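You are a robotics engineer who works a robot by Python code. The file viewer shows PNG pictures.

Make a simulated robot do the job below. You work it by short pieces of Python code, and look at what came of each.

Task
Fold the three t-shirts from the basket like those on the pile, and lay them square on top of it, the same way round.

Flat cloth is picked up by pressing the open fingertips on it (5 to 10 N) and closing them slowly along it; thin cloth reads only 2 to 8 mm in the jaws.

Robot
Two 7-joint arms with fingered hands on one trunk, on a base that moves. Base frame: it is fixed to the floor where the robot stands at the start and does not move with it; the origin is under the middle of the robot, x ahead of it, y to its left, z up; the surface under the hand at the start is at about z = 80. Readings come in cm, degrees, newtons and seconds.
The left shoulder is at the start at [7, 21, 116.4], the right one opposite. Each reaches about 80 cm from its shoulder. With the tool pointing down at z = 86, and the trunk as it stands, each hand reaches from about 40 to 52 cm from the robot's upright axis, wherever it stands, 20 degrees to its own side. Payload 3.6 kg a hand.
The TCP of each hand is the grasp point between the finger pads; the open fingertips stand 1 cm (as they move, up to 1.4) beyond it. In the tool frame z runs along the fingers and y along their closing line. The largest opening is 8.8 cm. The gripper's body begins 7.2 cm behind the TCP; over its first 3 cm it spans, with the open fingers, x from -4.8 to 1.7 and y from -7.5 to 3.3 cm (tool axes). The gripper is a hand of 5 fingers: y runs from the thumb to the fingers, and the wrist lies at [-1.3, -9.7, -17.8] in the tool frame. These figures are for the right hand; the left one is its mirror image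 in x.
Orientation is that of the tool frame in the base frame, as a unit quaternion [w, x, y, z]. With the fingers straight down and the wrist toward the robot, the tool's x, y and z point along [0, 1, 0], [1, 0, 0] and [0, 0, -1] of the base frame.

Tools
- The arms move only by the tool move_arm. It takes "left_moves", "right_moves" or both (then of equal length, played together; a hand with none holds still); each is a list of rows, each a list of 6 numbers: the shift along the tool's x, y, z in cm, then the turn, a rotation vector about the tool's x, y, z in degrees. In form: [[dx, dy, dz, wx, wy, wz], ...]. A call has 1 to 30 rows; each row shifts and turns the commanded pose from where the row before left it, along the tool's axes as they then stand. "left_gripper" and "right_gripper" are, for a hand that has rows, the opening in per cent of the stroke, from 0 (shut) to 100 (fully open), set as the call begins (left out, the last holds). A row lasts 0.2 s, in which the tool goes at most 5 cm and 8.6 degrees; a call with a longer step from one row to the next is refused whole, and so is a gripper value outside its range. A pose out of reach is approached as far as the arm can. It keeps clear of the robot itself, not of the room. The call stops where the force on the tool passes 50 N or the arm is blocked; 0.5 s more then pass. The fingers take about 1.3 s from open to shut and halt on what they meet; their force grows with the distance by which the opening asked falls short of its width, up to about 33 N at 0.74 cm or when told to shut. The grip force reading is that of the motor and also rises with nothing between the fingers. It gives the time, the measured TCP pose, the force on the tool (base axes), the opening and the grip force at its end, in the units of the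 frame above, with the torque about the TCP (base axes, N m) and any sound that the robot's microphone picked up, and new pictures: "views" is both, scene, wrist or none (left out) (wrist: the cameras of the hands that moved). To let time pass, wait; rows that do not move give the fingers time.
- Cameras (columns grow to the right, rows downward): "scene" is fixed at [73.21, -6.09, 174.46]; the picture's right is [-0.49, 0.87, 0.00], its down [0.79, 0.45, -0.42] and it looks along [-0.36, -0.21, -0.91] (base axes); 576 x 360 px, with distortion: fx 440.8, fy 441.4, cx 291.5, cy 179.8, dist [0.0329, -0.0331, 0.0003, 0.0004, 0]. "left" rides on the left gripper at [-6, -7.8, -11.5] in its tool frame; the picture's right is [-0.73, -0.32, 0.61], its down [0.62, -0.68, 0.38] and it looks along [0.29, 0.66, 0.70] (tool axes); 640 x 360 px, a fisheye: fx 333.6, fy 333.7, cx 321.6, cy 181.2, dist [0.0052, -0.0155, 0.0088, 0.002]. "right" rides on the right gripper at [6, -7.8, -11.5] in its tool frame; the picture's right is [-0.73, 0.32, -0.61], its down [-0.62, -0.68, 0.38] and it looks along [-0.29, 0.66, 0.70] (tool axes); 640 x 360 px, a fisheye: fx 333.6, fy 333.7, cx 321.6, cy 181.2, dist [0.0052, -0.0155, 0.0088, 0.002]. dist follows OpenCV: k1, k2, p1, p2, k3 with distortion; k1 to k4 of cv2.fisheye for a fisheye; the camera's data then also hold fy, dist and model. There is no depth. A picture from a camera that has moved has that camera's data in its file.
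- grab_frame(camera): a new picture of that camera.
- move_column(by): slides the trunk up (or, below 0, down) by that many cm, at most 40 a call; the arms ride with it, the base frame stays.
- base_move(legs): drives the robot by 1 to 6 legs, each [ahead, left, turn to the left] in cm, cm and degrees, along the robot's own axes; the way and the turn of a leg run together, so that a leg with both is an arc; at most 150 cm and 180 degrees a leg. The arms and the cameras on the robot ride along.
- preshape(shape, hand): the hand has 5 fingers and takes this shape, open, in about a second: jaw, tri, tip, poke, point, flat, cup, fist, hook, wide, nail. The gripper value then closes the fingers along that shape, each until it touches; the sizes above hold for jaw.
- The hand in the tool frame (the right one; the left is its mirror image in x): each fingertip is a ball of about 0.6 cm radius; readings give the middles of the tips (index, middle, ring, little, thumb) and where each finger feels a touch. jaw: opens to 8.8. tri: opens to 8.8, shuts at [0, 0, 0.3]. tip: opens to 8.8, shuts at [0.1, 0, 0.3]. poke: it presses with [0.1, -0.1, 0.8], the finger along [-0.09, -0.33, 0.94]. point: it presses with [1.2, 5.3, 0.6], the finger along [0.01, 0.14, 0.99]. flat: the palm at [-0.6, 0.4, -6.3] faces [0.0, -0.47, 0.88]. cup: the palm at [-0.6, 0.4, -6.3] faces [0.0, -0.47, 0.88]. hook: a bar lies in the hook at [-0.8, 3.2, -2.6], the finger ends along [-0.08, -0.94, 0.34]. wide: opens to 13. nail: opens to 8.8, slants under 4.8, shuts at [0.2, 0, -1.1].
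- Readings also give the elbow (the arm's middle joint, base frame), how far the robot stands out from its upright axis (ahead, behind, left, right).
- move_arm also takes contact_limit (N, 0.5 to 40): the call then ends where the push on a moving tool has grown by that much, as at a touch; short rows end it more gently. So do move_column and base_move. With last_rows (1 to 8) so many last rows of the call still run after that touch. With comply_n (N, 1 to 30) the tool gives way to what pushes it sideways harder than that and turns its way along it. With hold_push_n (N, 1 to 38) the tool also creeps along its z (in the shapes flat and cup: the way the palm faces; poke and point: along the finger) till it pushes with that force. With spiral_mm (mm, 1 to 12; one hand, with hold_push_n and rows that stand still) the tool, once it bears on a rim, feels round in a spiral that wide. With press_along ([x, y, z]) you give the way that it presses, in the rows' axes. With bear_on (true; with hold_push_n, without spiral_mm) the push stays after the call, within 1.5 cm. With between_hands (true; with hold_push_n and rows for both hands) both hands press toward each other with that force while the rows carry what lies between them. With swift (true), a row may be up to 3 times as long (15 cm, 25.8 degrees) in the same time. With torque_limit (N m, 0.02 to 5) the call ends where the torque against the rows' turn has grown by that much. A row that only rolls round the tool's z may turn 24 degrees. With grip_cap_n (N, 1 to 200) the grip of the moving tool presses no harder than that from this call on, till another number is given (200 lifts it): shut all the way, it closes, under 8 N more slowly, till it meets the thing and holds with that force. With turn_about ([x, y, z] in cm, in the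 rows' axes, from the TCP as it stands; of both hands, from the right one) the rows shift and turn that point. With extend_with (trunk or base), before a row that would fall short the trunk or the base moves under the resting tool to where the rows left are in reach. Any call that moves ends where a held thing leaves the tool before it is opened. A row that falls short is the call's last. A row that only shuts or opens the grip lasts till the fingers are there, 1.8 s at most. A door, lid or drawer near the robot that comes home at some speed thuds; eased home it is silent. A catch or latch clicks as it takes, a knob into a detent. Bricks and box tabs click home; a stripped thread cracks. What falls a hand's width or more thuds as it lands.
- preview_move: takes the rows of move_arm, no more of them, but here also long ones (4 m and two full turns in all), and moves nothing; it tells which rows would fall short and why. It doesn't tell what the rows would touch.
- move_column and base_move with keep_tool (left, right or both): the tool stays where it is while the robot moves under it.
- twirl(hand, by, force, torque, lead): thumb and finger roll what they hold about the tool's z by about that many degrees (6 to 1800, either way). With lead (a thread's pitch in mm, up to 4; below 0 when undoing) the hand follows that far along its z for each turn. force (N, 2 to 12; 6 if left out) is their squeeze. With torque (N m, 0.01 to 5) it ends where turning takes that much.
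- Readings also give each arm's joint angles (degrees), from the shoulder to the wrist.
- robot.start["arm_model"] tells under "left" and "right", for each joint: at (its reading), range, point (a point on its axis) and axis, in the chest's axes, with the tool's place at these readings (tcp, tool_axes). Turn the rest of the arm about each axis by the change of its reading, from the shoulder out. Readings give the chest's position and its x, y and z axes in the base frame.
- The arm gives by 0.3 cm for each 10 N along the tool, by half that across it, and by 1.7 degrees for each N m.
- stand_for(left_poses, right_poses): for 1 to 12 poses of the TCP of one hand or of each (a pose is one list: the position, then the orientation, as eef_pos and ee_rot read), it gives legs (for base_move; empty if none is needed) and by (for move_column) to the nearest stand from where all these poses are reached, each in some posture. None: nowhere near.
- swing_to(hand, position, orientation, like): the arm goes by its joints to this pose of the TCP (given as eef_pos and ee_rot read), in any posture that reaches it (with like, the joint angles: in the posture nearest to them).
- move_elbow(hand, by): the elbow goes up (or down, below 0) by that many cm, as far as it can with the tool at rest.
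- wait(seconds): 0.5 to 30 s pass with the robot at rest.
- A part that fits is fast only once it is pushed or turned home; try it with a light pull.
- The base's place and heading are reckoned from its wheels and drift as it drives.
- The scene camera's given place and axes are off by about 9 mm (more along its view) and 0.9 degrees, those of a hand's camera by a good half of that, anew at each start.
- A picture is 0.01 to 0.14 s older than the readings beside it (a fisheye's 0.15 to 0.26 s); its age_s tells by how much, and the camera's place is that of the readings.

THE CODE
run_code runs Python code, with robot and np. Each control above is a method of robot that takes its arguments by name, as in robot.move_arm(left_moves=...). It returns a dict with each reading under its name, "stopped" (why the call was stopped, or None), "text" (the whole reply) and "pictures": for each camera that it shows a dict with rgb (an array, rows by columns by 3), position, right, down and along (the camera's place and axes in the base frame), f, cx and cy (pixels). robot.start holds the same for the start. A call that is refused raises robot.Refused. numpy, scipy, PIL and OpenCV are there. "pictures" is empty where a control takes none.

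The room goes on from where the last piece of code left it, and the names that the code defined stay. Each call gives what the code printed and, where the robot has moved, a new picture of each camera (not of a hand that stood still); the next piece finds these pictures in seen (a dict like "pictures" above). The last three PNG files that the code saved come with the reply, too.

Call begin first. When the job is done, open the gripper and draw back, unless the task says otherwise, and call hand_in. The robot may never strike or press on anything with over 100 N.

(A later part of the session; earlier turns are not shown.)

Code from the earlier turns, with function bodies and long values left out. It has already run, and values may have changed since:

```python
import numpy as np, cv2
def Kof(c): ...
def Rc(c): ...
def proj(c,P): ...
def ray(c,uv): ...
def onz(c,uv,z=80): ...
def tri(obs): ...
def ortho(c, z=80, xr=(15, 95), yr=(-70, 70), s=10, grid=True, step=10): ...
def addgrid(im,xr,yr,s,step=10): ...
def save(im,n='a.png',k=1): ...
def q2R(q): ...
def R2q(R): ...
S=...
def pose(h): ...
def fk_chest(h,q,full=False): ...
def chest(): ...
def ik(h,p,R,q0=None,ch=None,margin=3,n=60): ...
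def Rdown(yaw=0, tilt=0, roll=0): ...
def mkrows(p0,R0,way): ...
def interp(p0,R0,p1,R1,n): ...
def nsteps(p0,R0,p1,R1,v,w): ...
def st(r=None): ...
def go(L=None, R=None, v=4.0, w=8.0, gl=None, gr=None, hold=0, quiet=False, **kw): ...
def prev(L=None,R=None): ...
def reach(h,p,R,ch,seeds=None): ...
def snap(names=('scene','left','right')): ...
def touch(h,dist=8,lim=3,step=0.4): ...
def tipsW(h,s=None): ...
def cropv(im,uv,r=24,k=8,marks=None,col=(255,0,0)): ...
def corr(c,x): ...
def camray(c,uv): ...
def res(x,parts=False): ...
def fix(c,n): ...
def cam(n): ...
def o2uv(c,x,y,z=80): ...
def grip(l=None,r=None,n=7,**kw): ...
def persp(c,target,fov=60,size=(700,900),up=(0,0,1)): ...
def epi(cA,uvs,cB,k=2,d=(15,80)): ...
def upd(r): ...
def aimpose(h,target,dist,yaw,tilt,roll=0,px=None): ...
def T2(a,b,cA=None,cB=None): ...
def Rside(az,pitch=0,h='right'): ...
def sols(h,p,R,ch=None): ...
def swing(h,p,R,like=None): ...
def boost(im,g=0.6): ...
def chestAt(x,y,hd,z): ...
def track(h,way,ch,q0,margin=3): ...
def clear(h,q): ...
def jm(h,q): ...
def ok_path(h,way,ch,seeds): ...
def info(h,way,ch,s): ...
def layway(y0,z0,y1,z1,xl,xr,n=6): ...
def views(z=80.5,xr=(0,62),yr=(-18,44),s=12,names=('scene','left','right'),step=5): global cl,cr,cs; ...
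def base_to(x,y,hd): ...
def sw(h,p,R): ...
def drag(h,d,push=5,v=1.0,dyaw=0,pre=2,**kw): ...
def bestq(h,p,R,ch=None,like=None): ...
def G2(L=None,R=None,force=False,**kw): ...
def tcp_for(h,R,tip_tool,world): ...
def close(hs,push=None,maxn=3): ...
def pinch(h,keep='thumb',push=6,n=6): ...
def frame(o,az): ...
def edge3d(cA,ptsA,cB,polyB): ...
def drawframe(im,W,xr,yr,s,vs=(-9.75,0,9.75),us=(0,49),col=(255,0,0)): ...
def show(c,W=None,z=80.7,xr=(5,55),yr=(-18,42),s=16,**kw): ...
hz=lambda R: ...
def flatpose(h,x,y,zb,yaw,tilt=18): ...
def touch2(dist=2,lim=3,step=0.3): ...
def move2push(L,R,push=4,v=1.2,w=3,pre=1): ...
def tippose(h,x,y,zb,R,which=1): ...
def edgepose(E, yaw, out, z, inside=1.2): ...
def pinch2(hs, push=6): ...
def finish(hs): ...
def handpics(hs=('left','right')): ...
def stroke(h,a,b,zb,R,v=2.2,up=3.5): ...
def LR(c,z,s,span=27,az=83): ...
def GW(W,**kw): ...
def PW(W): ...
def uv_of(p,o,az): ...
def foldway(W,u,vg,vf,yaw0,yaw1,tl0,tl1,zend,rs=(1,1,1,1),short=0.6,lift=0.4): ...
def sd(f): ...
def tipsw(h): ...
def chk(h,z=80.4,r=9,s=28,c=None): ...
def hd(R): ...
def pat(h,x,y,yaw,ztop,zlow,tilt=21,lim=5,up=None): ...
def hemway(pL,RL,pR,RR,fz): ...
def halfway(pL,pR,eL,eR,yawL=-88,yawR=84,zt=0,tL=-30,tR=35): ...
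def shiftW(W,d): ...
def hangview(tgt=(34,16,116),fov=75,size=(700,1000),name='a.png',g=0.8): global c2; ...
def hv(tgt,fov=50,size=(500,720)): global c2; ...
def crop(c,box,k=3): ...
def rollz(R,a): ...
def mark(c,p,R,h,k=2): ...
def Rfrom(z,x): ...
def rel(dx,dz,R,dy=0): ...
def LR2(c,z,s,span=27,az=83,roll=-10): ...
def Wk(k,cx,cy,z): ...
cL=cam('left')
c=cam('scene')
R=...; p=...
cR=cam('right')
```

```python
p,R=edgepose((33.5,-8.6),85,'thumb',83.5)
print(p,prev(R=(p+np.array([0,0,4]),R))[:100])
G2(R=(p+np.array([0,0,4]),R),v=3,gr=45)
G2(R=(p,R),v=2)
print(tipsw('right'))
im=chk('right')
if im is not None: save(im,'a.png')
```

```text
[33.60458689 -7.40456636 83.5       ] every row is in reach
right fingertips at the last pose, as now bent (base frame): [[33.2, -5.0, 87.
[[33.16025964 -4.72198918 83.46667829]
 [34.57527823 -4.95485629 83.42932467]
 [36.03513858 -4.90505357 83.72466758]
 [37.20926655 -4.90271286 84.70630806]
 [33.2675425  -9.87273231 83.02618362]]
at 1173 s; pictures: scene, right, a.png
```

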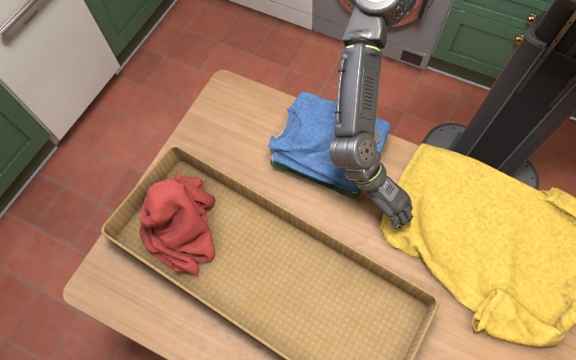

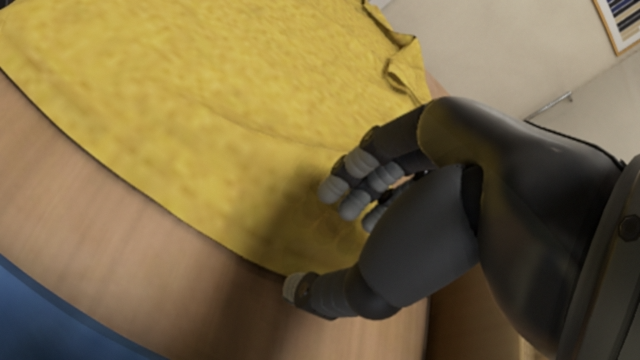

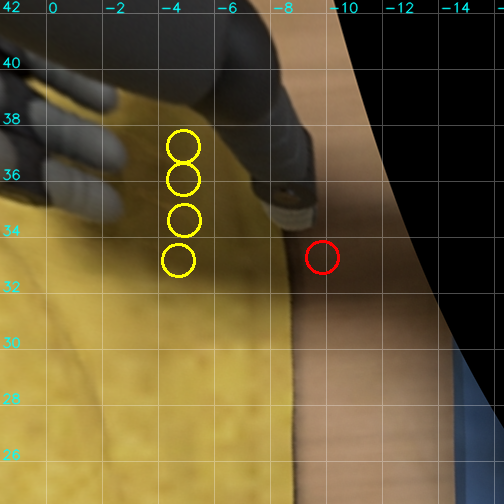

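```python
p,R=pose('right')
G2(R=(p+np.array([-0.8,-1.0,-1.0]),R),v=1.5)
touch('right',dist=3)
st()
pinch2({'right':'fingers'})
finish(['right'])
st()
p,R=pose('right')
G2(R=(p+np.array([0,0.5,5]),R),v=1.2)
G2(R=(p+np.array([0,2.5,11]),R),v=1.5)
st()
cR=cam('right');c=cam('scene')
save(c['rgb'][125:325,345:525],'a.png',5)
```

```text
l p=[ 24.8  37.3 100.6] z=[-0. -0. -1.] y=[ 0.88 -0.47  0.  ] F=[0.3, 0.2, 0.2] w=3.61 g=0.1 q=[64, 89, -85, 136, 52, -43, 37]
r p=[32.9 -8.2 81.1] z=[ 0.01  0.08 -1.  ] y=[0.09 0.99 0.08] F=[0.5, -0.4, 0.2] w=3.89 g=0.2 q=[54, 36, -83, 60, 119, -53, -90]
base [-17.13, 12.5, -4.9] chest [-16.73, 13.15, 127.74] t=1175.8 stopped=stopped in row 5 (right hand): the force on the tool changed by as much as was asked; the commanded pose now lies on the row's line, as far along as the tool got
l p=[ 24.7  37.3 100.6] z=[ 0. -0. -1.] y=[ 0.88 -0.47  0.  ] F=[-0.5, 0.8, 0.5] w=3.61 g=0.2 q=[64, 89, -85, 136, 52, -43, 38]
r p=[32.9 -7.2 81.3] z=[ 0.01  0.08 -1.  ] y=[0.09 0.99 0.08] F=[-0.8, 0.0, -0.1] w=0.61 g=11.6 q=[54, 36, -83, 61, 118, -52, -89]
base [-17.13, 12.5, -4.9] chest [-16.76, 13.17, 127.75] t=1178.7 stopped=None
l p=[ 24.7  37.3 100.6] z=[ 0. -0. -1.] y=[ 0.88 -0.47  0.  ] F=[0.5, 0.5, -0.4] w=3.61 g=0.1 q=[64, 89, -85, 136, 52, -43, 38]
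r p=[32.8 -4.6 92.4] z=[ 0.01  0.07 -1.  ] y=[0.09 0.99 0.07] F=[-0.6, 0.7, 0.1] w=0.59 g=12.7 q=[65, 44, -85, 82, 112, -53, -68]
base [-17.13, 12.5, -4.9] chest [-16.77, 13.27, 127.84] t=1182.0 stopped=None
at 1182 s; pictures: scene, right, a.png
```

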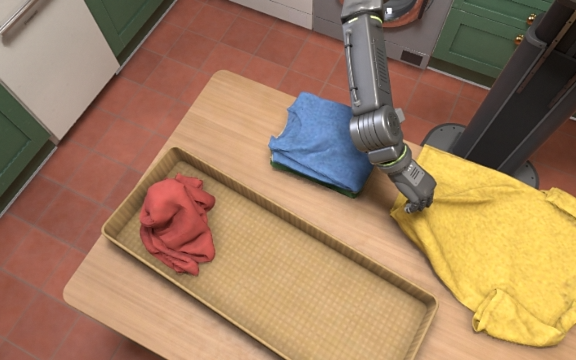

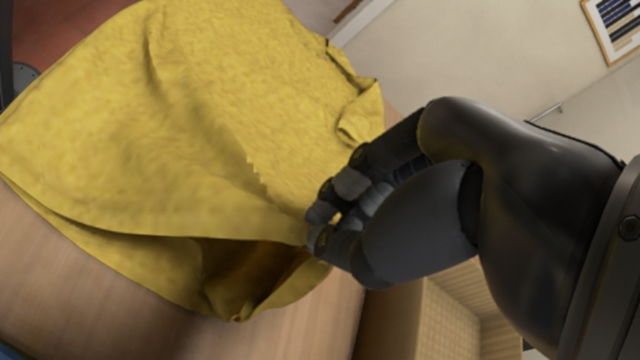

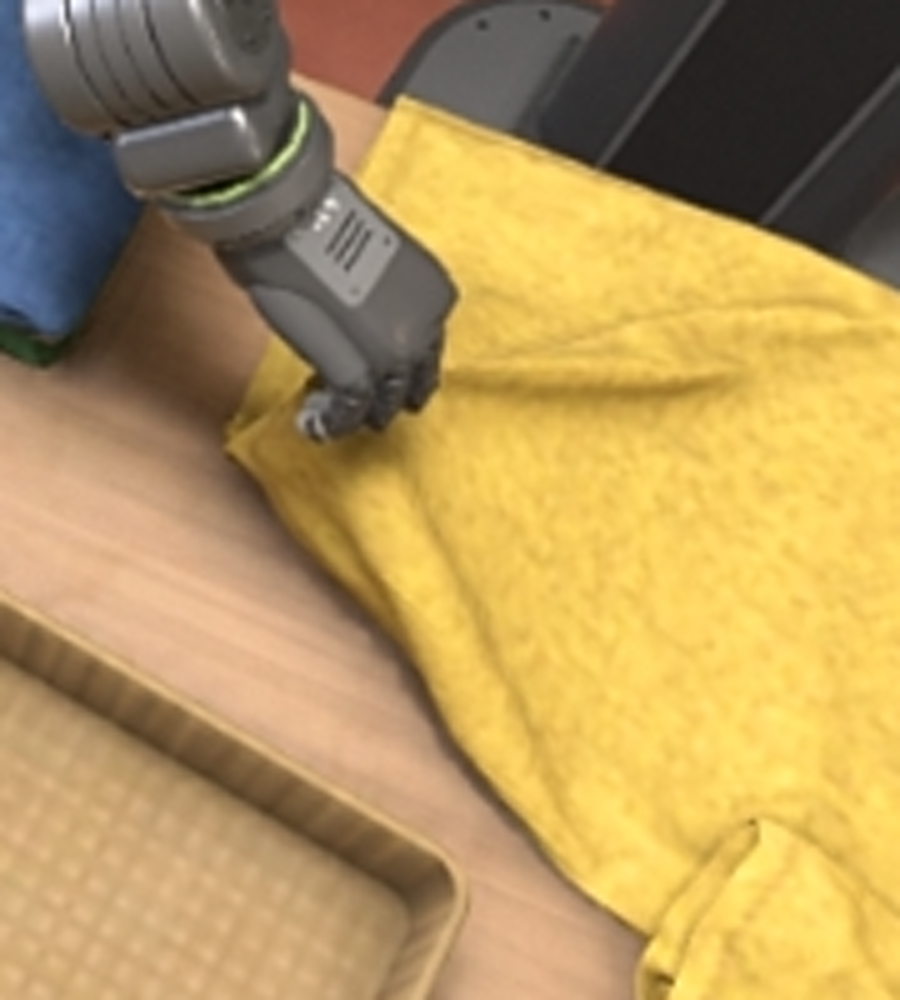

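```python
cR=cam('right')
save(boost(persp(cR,(30,-5,82),fov=70,size=(1000,800))['rgb'],0.6),'a.png')
save(boost(show(cR,xr=(10,50),yr=(-16,16),s=22,z=80.4),0.7),'b.png')
```

```text
at 1182 s; pictures: a.png, b.png
```

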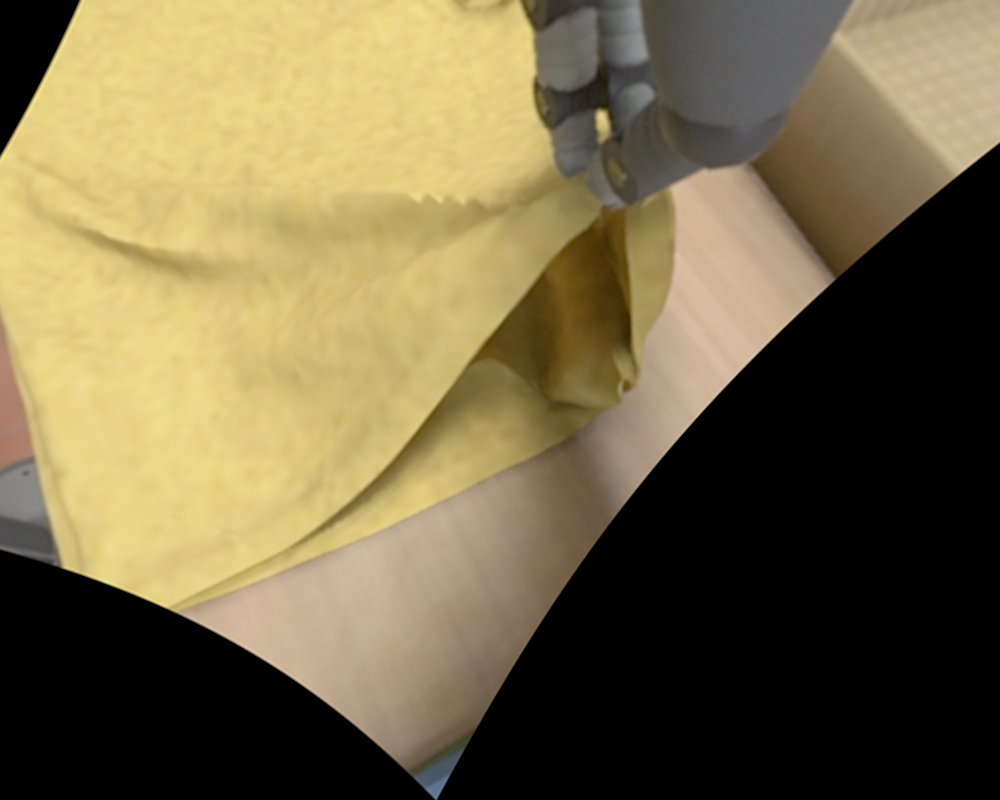

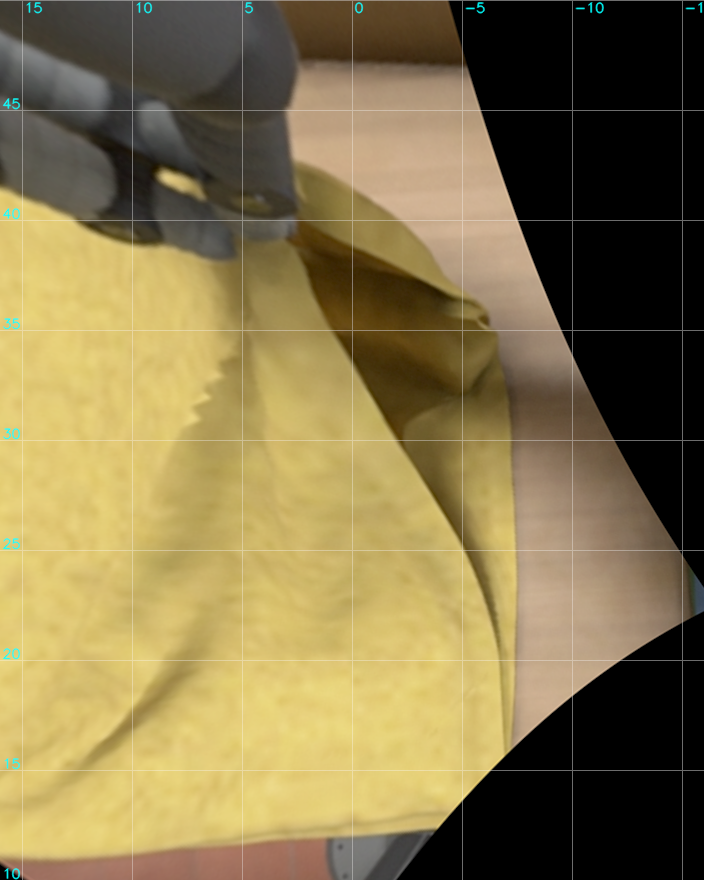

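```python
p,R=pose('right')
G2(R=(np.array([29,-6.5,89.]),R),v=1.5)
G2(R=(np.array([26.2,-7.8,84.8]),R),v=1.5)
cR=cam('right');c=cam('scene')
save(c['rgb'][125:325,345:525],'a.png',5)
save(boost(persp(cR,(26,-4,82),fov=80,size=(1000,800))['rgb'],0.6),'b.png')
```

```text
at 1185 s; pictures: scene, right, a.png, b.png
```

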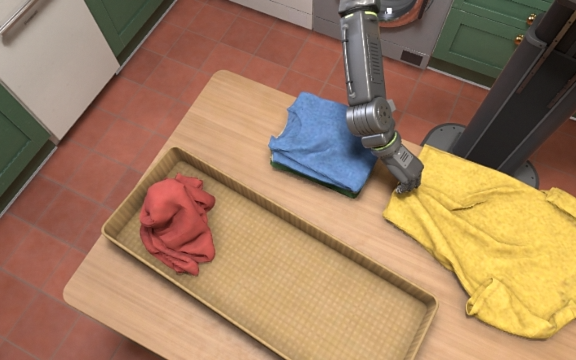

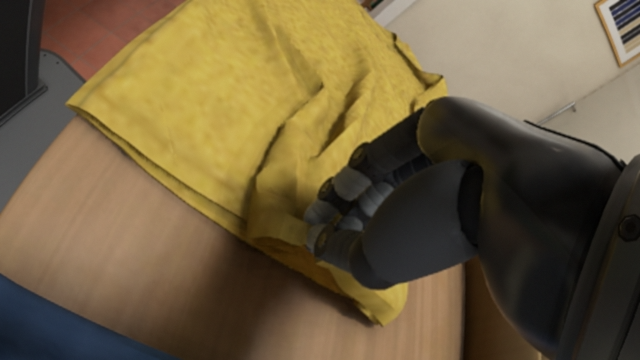

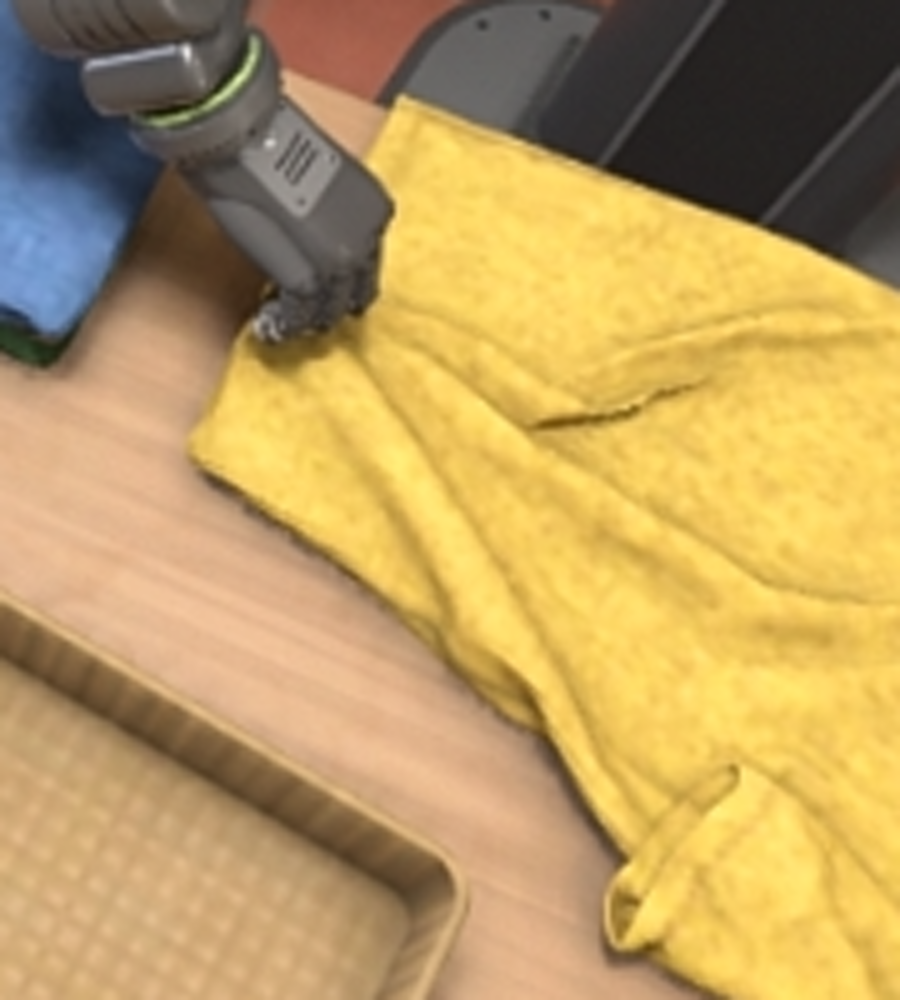

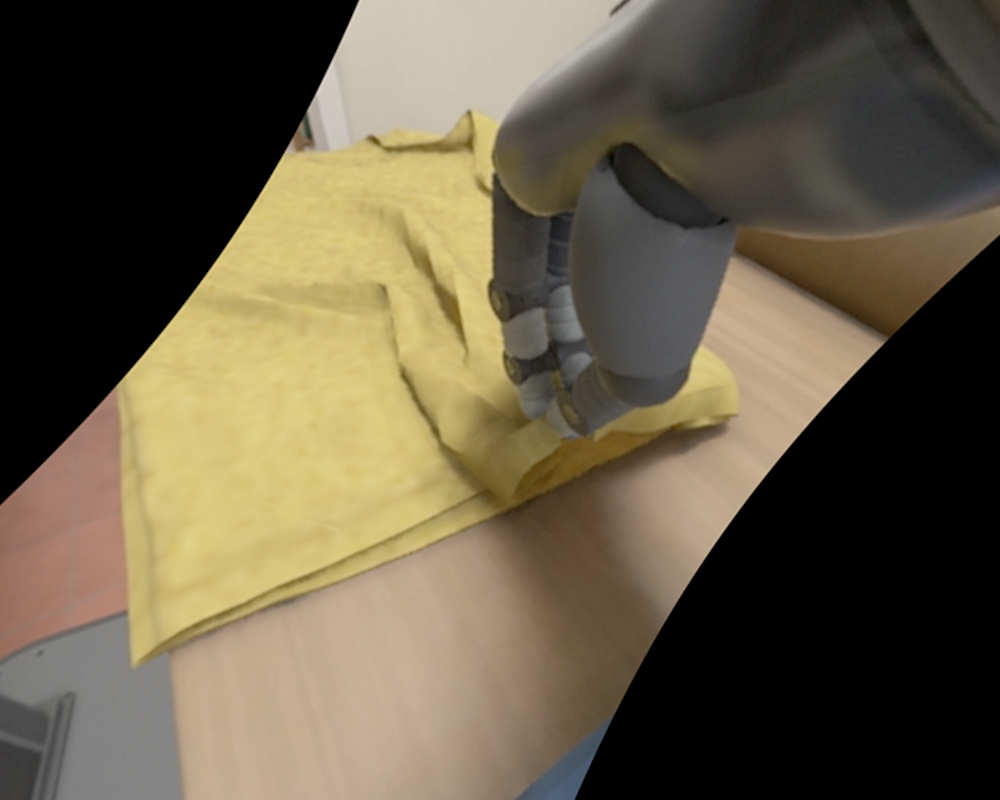

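```python
p,R=pose('right')
G2(R=(p+np.array([0.5,0,-2.3]),R),v=1.5)
grip(None,40)
p,R=pose('right')
G2(R=(p+np.array([0,-1.5,5]),R),v=1.5)
G2(R=(np.array([36,-14,100.]),Rdown(30,15)),v=4)
base_to(-32,5,-5)
st()
p,R=aimpose('left',(12,4,80),30,-22,10)
print(p,prev(L=(p,R))[:150])
```

```text
l p=[ 10.2  29.7 100.6] z=[-0. -0. -1.] y=[ 0.88 -0.47 -0.  ] F=[-0.4, -0.4, -0.1] w=3.61 g=0.1 q=[64, 89, -85, 136, 52, -43, 37]
r p=[ 21.1 -21.5  99.9] z=[ 0.22  0.13 -0.97] y=[0.84 0.48 0.25] F=[-0.2, 0.0, -0.2] w=3.60 g=0.1 q=[69, 66, -88, 106, 66, -25, 14]
base [-31.65, 5.59, -5.2] chest [-31.35, 5.81, 127.73] t=1194.0 stopped=None
[ 6.08884378 12.81030947 94.44042922] every row is in reach
left fingertips at the last pose, as now bent (base frame): [[8.0, 11.5, 94.6], [8.5, 13.0, 94.6], [9.0, 14.2, 94.9], [9.5, 15.4
at 1194 s; pictures: scene, right, left
```

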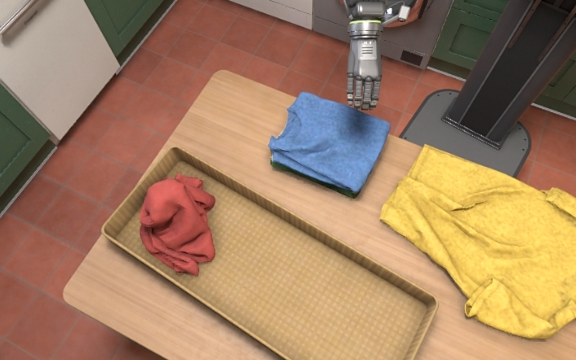

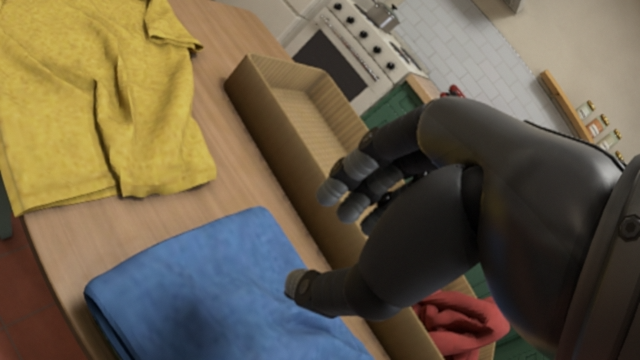

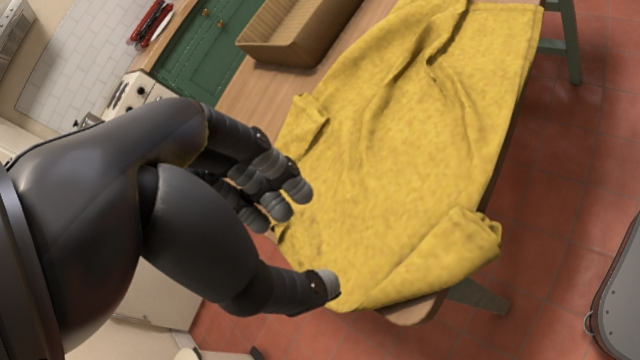

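```python
cL0=cam('left')
G2(L=(p,R),v=4)
cL=cam('left');c=cam('scene')
save(boost(persp(cL,(13,4,80),fov=85,size=(1200,700))['rgb'],0.8),'a.png')
save(show(cL0),'b.png'); save(show(c),'c.png')
```

```text
at 1196 s; pictures: scene, left, a.png, b.png, c.png
```

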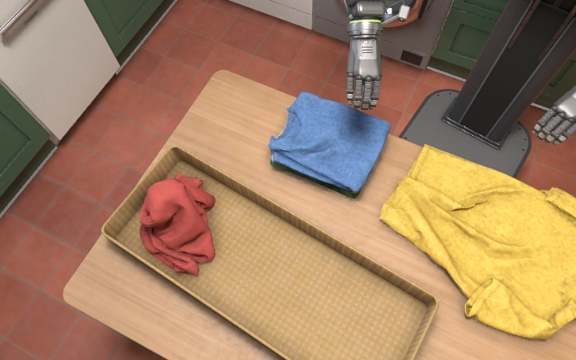

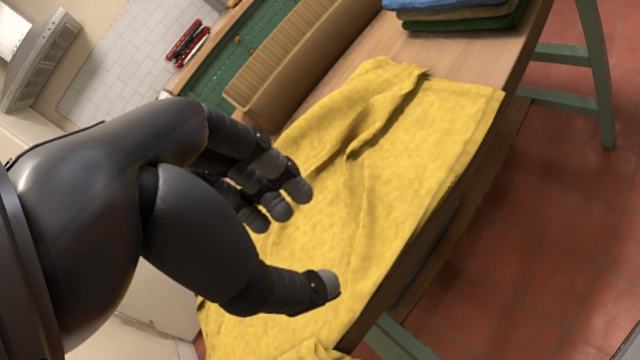

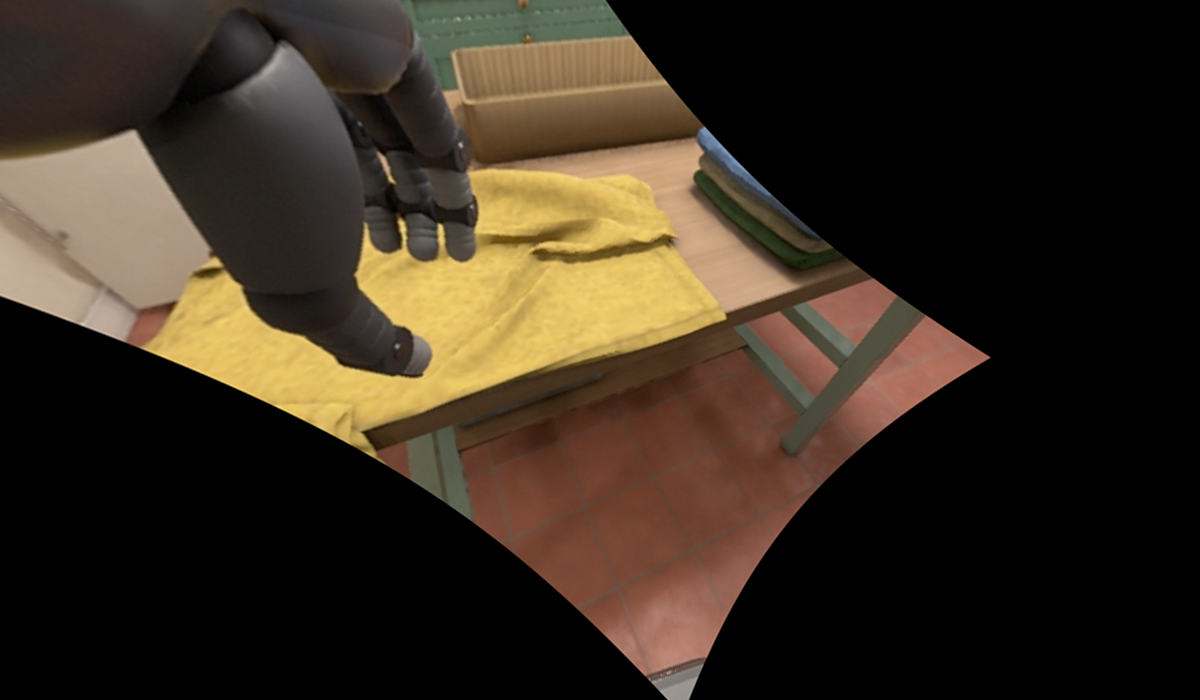

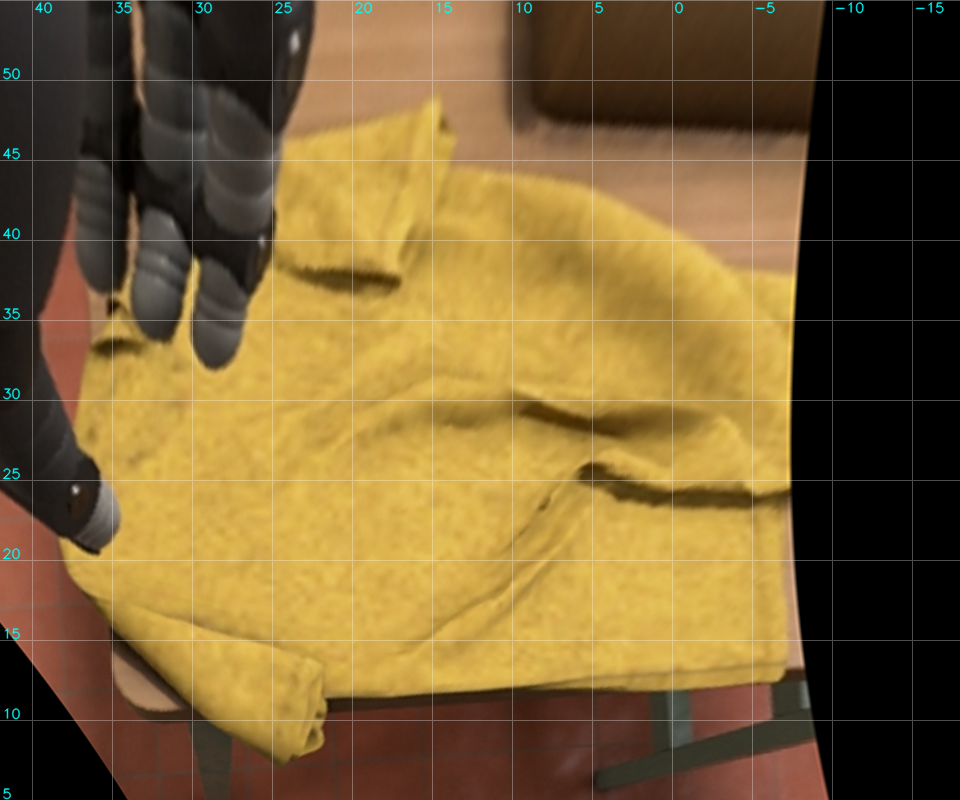

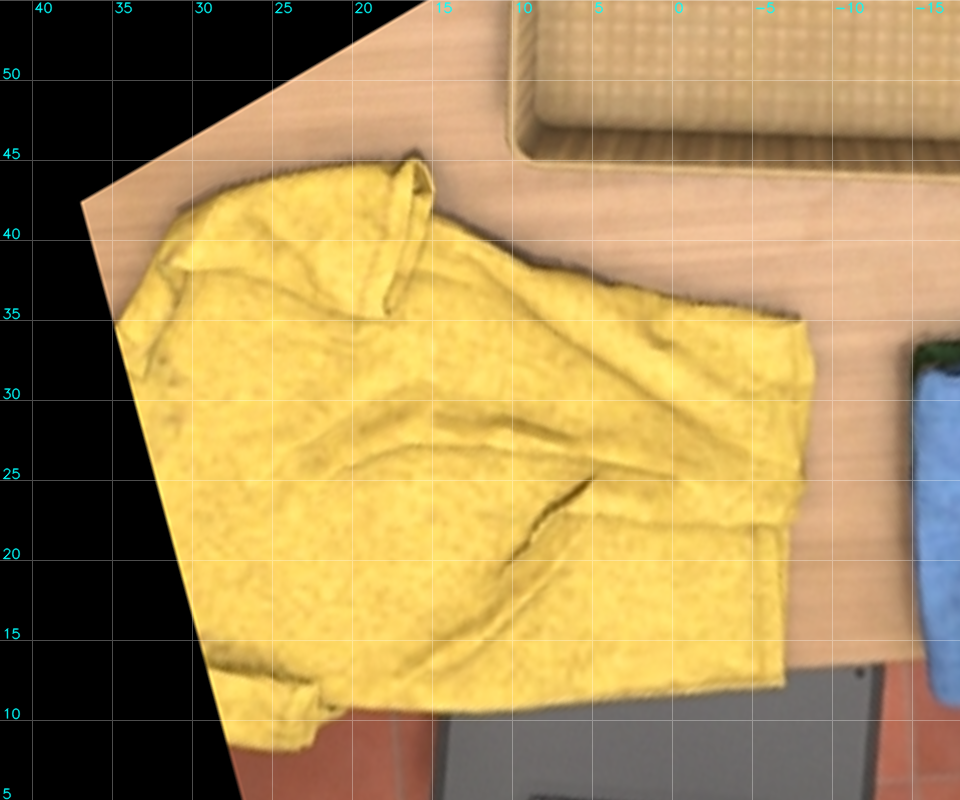

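```python
G2(L=(np.array([10,14,100.]),Rdown(-22,10)),v=4)
base_to(-21,2,-5)
G2(L=(np.array([16.5,0,92.]),Rdown(-30,0)),R=(np.array([33,-6,92.]),Rdown(0,0)),v=4,gl=0,gr=45)
st()
cR=cam('right');cL=cam('left')
save(show(cR,xr=(20,50),yr=(-16,20),s=22),'a.png')
save(show(cL,xr=(5,50),yr=(-16,20),s=18),'b.png')
```

```text
l p=[16.8 -0.  92. ] z=[-0. -0. -1.] y=[ 0.87 -0.5   0.  ] F=[-0.5, -0.5, 0.6] w=0.00 g=0.0 q=[53, 34, -91, 127, 17, -78, 72]
r p=[33.  -6.1 92. ] z=[-0.01  0.   -1.  ] y=[ 1.   -0.   -0.01] F=[0.6, -0.1, 0.7] w=3.93 g=0.1 q=[58, 25, -81, 95, 27, -72, 70]
base [-20.99, 2.13, -5.3] chest [-20.81, 2.15, 127.59] t=1201.6 stopped=None
at 1202 s; pictures: scene, right, left, a.png, b.png
```

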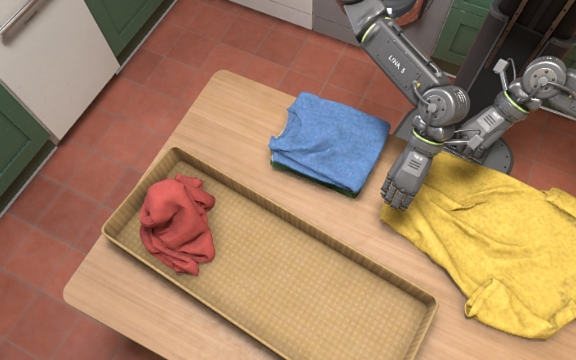

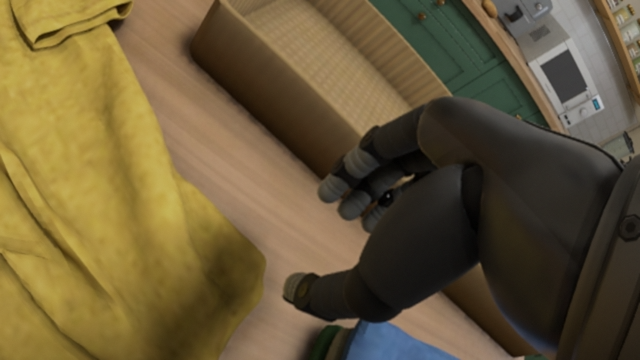

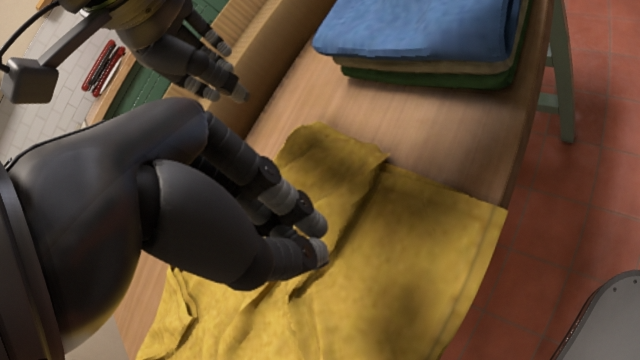

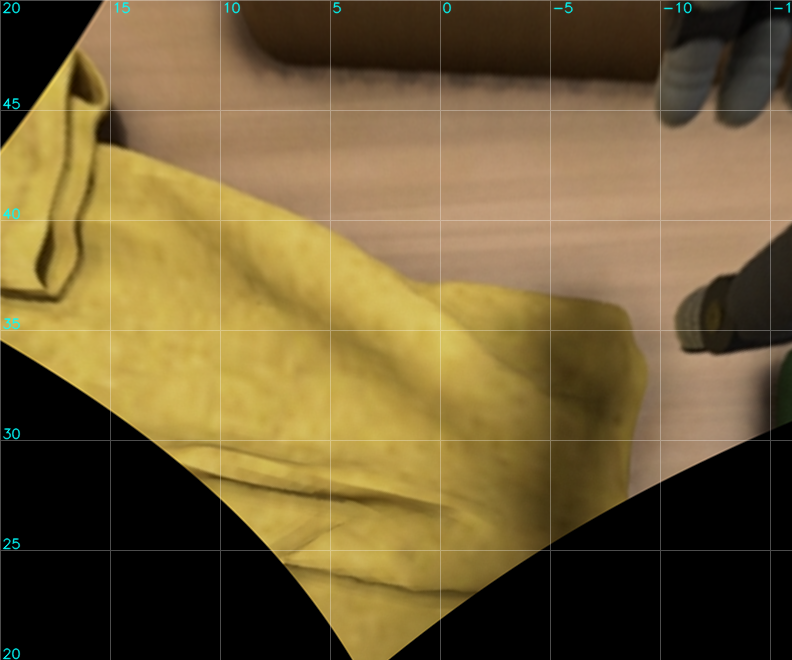

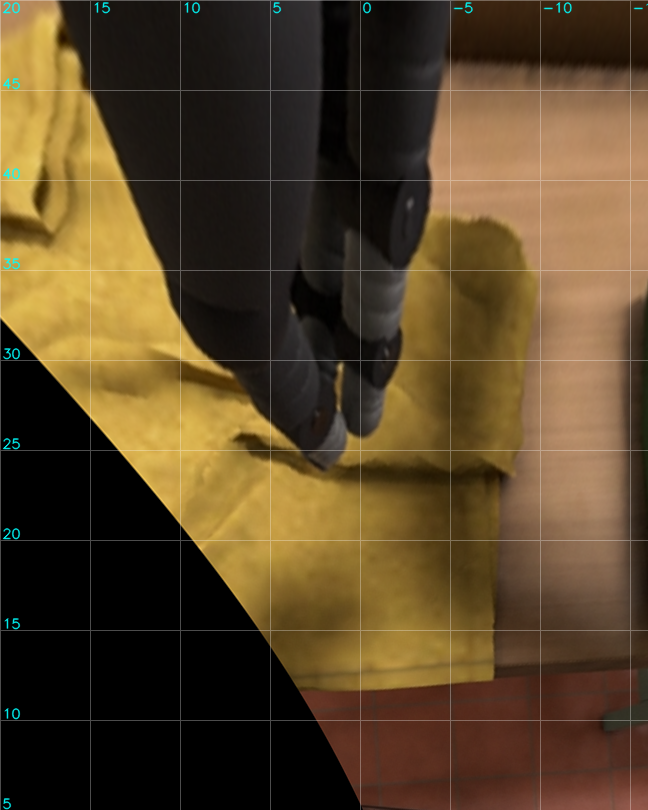

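```python
p,R=edgepose((35.9,-4.2),-3,'fingers',83.3)
print(p)
G2(L=(np.array([15.7,-3.3,83.0]),Rdown(-30,0)),R=(p,R),v=3)
print(tipsw('right'))
touch2(dist=3)
st()
pinch2({'right':'thumb'})
finish(['right'])
st()
save(handpics(),'a.png',2)
```

```text
[34.70164456 -4.13719685 83.3       ]
[[37.25071314 -3.7234415  83.09796416]
 [37.22930376 -5.21411358 83.10972839]
 [37.14747966 -6.46094163 83.4528386 ]
 [37.27452039 -7.83672736 84.41120925]
 [32.07751548 -3.97469081 83.36272767]]
l p=[15.7 -3.5 81.3] z=[ 0.  0. -1.] y=[ 0.86 -0.5   0.  ] F=[-0.2, -0.2, 1.5] w=0.00 g=14.2 q=[43, 24, -97, 107, 4, -67, 76]
r p=[34.9 -4.1 81.1] z=[-0.03 -0.   -1.  ] y=[ 1.   -0.05 -0.03] F=[0.4, 0.4, 2.2] w=3.89 g=0.1 q=[51, 14, -84, 70, 20, -59, 72]
base [-20.99, 2.13, -5.3] chest [-20.93, 2.33, 127.56] t=1208.5 stopped=stopped in row 10 (right hand): the force on the tool changed by as much as was asked; the commanded pose now lies on the row's line, as far along as the tool got
l p=[15.7 -3.5 81.3] z=[ 0.  0. -1.] y=[ 0.86 -0.5   0.  ] F=[0.0, 0.4, 0.4] w=0.00 g=13.9 q=[43, 25, -97, 107, 4, -67, 76]
r p=[33.6 -4.  80.9] z=[-0.02 -0.   -1.  ] y=[ 1.   -0.05 -0.02] F=[0.4, 0.1, 2.3] w=1.17 g=12.3 q=[50, 15, -84, 74, 18, -60, 73]
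base [-20.99, 2.12, -5.3] chest [-20.9, 2.35, 127.56] t=1211.4 stopped=None
at 1212 s; pictures: scene, right, left, a.png
```

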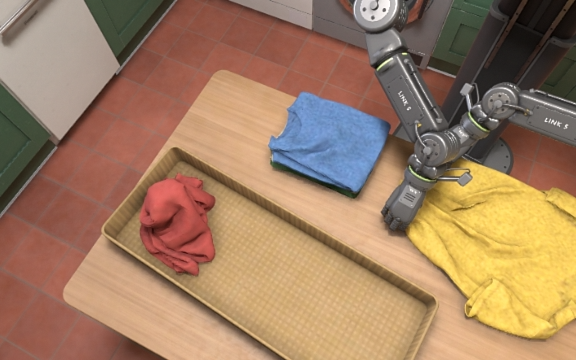

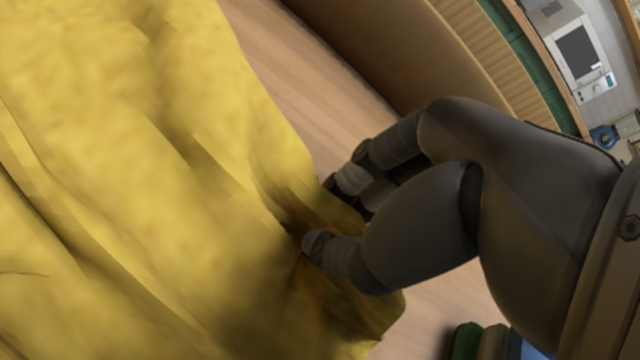

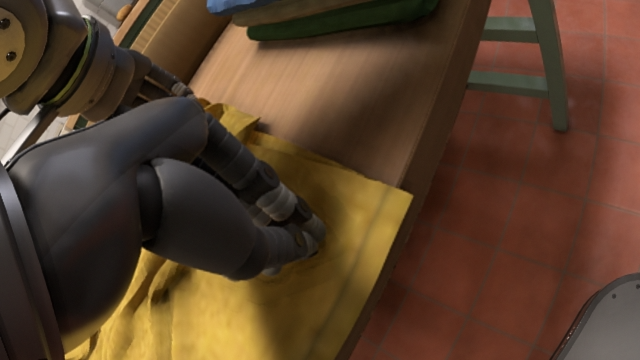

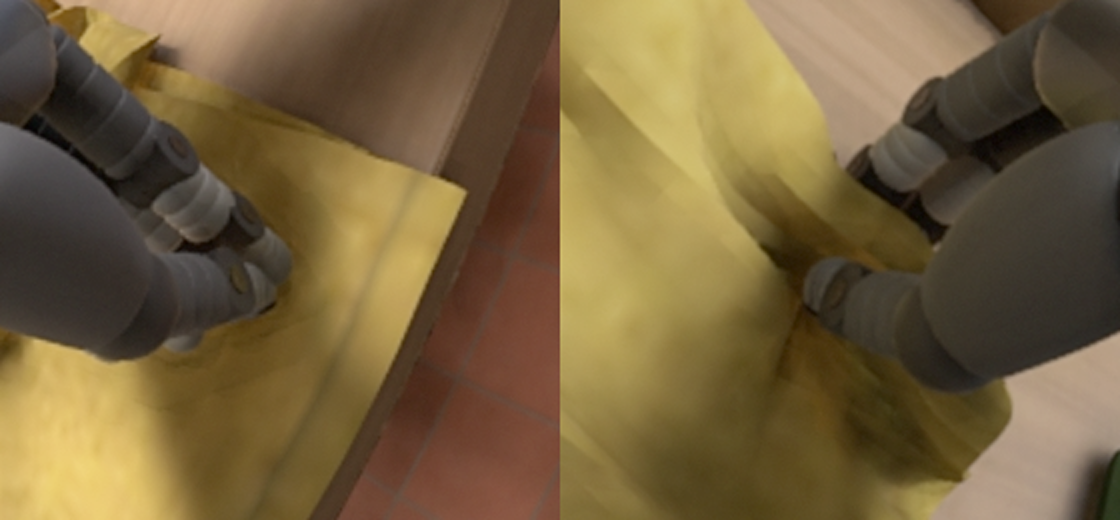

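```python
pL,RL=pose('left');pR,RR=pose('right')
G2(L=(pL+np.array([0,0,-0.2]),RL),R=(pR+np.array([0.5,0,2.2]),RR),v=1.0,hold=2)
st()
for x in (37,39,40.3):
    r=G2(R=(np.array([x,-4.8,83.1]),RR),v=0.8,hold=3,contact_limit=3)
    st()
    if S.get('stopped'): break
c=cam('scene')
save(c['rgb'][125:345,345:545],'a.png',4)
```

```text
l p=[15.7 -3.5 81.2] z=[ 0.01  0.   -1.  ] y=[ 0.86 -0.5   0.  ] F=[1.0, 0.0, 4.2] w=0.00 g=14.0 q=[43, 24, -97, 107, 4, -67, 76]
r p=[34.  -4.1 83. ] z=[-0.02 -0.   -1.  ] y=[ 1.   -0.05 -0.02] F=[0.0, -0.1, -0.4] w=0.97 g=12.0 q=[51, 16, -83, 76, 20, -63, 72]
base [-20.99, 2.13, -5.3] chest [-20.88, 2.37, 127.56] t=1215.1 stopped=None
l p=[15.7 -3.5 81.2] z=[ 0.01  0.   -1.  ] y=[ 0.86 -0.5   0.  ] F=[1.6, -0.5, 3.4] w=0.00 g=13.3 q=[43, 24, -97, 107, 4, -67, 76]
r p=[37.  -4.8 83.2] z=[-0.03 -0.   -1.  ] y=[ 1.   -0.05 -0.03] F=[-1.3, 0.5, -0.2] w=0.94 g=11.9 q=[53, 13, -81, 68, 23, -59, 67]
base [-20.99, 2.13, -5.3] chest [-20.9, 2.36, 127.56] t=1217.0 stopped=None
l p=[15.8 -3.5 81.2] z=[ 0.01  0.   -1.  ] y=[ 0.86 -0.5   0.  ] F=[2.3, -0.7, 3.8] w=0.00 g=13.6 q=[43, 24, -97, 107, 4, -67, 76]
r p=[39.  -4.8 83.3] z=[-0.02 -0.   -1.  ] y=[ 1.   -0.05 -0.02] F=[-3.2, 0.8, -1.0] w=0.92 g=12.0 q=[54, 10, -81, 61, 24, -55, 64]
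base [-20.99, 2.13, -5.3] chest [-20.9, 2.37, 127.56] t=1218.7 stopped=None
l p=[15.8 -3.5 81.2] z=[ 0.01  0.   -1.  ] y=[ 0.86 -0.5   0.  ] F=[2.5, -0.1, 3.8] w=0.00 g=13.9 q=[43, 24, -97, 107, 4, -67, 76]
r p=[40.2 -4.8 82.8] z=[-0.02 -0.   -1.  ] y=[ 1.   -0.05 -0.02] F=[-3.4, 0.6, -0.3] w=0.92 g=12.4 q=[55, 8, -80, 56, 26, -53, 62]
base [-20.99, 2.13, -5.3] chest [-20.9, 2.37, 127.56] t=1220.0 stopped=None
at 1220 s; pictures: scene, right, a.png
```

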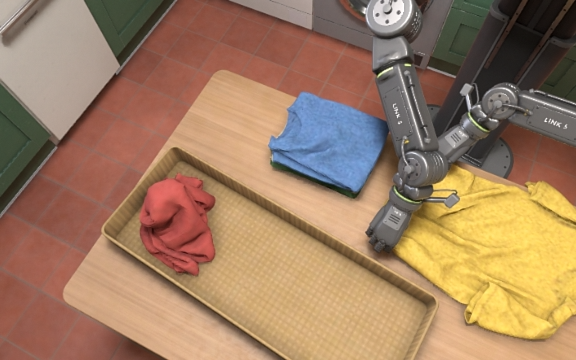

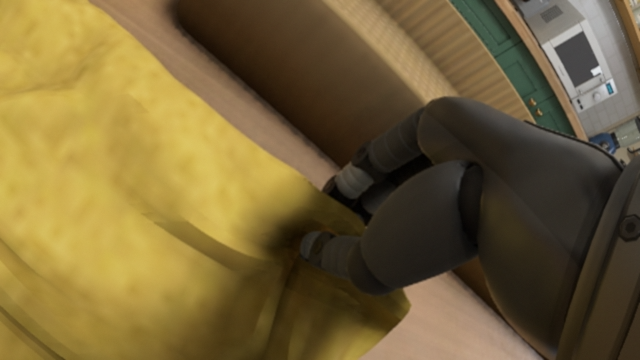

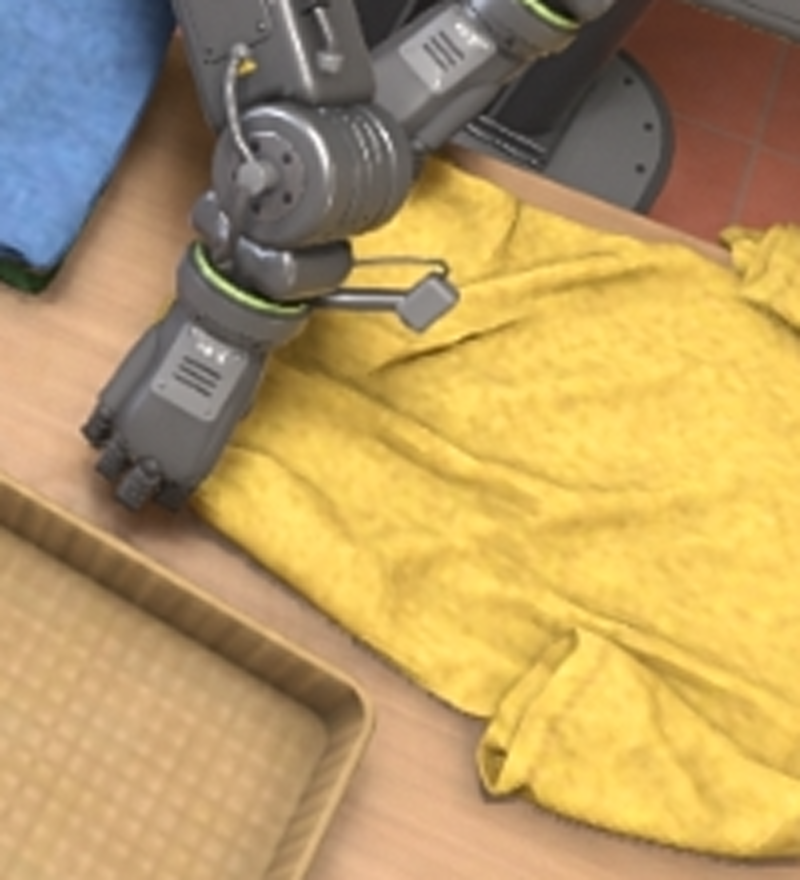

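```python
save(handpics(),'b.png',2)
pL,RL=pose('left');pR,RR=pose('right')
G2(L=(pL+np.array([-0.6,-3.0,-0.08]),RL),R=(pR+np.array([-0.8,-3.6,-0.8]),RR),v=0.8)
st()
grip(None,40)
pL,RL=pose('left');pR,RR=pose('right')
G2(L=(pL+np.array([0,0,3]),RL),R=(pR+np.array([0.7,0,3]),RR),v=1.0)
G2(L=(np.array([15,2,97.]),Rdown(-30,5)),R=(np.array([33,-9,96.]),Rdown(5,5)),v=3.5)
cR=cam('right');cL=cam('left');c=cam('scene')
save(show(cR,xr=(15,50),yr=(-16,24),s=20),'a.png')
save(show(cL,xr=(5,50),yr=(-16,24),s=18),'c.png')
```

```text
l p=[15.  -6.3 81.2] z=[ 0.01  0.   -1.  ] y=[ 0.86 -0.5   0.  ] F=[2.4, -0.1, 3.6] w=0.00 g=13.6 q=[42, 19, -96, 104, 4, -70, 75]
r p=[39.6 -8.4 82.1] z=[-0.02 -0.   -1.  ] y=[ 1.   -0.05 -0.02] F=[-1.0, 0.8, 0.6] w=0.92 g=11.7 q=[54, 14, -82, 61, 26, -52, 62]
base [-20.99, 2.13, -5.3] chest [-20.88, 2.37, 127.56] t=1221.6 stopped=None
at 1227 s; pictures: scene, right, left, b.png, a.png, c.png
```

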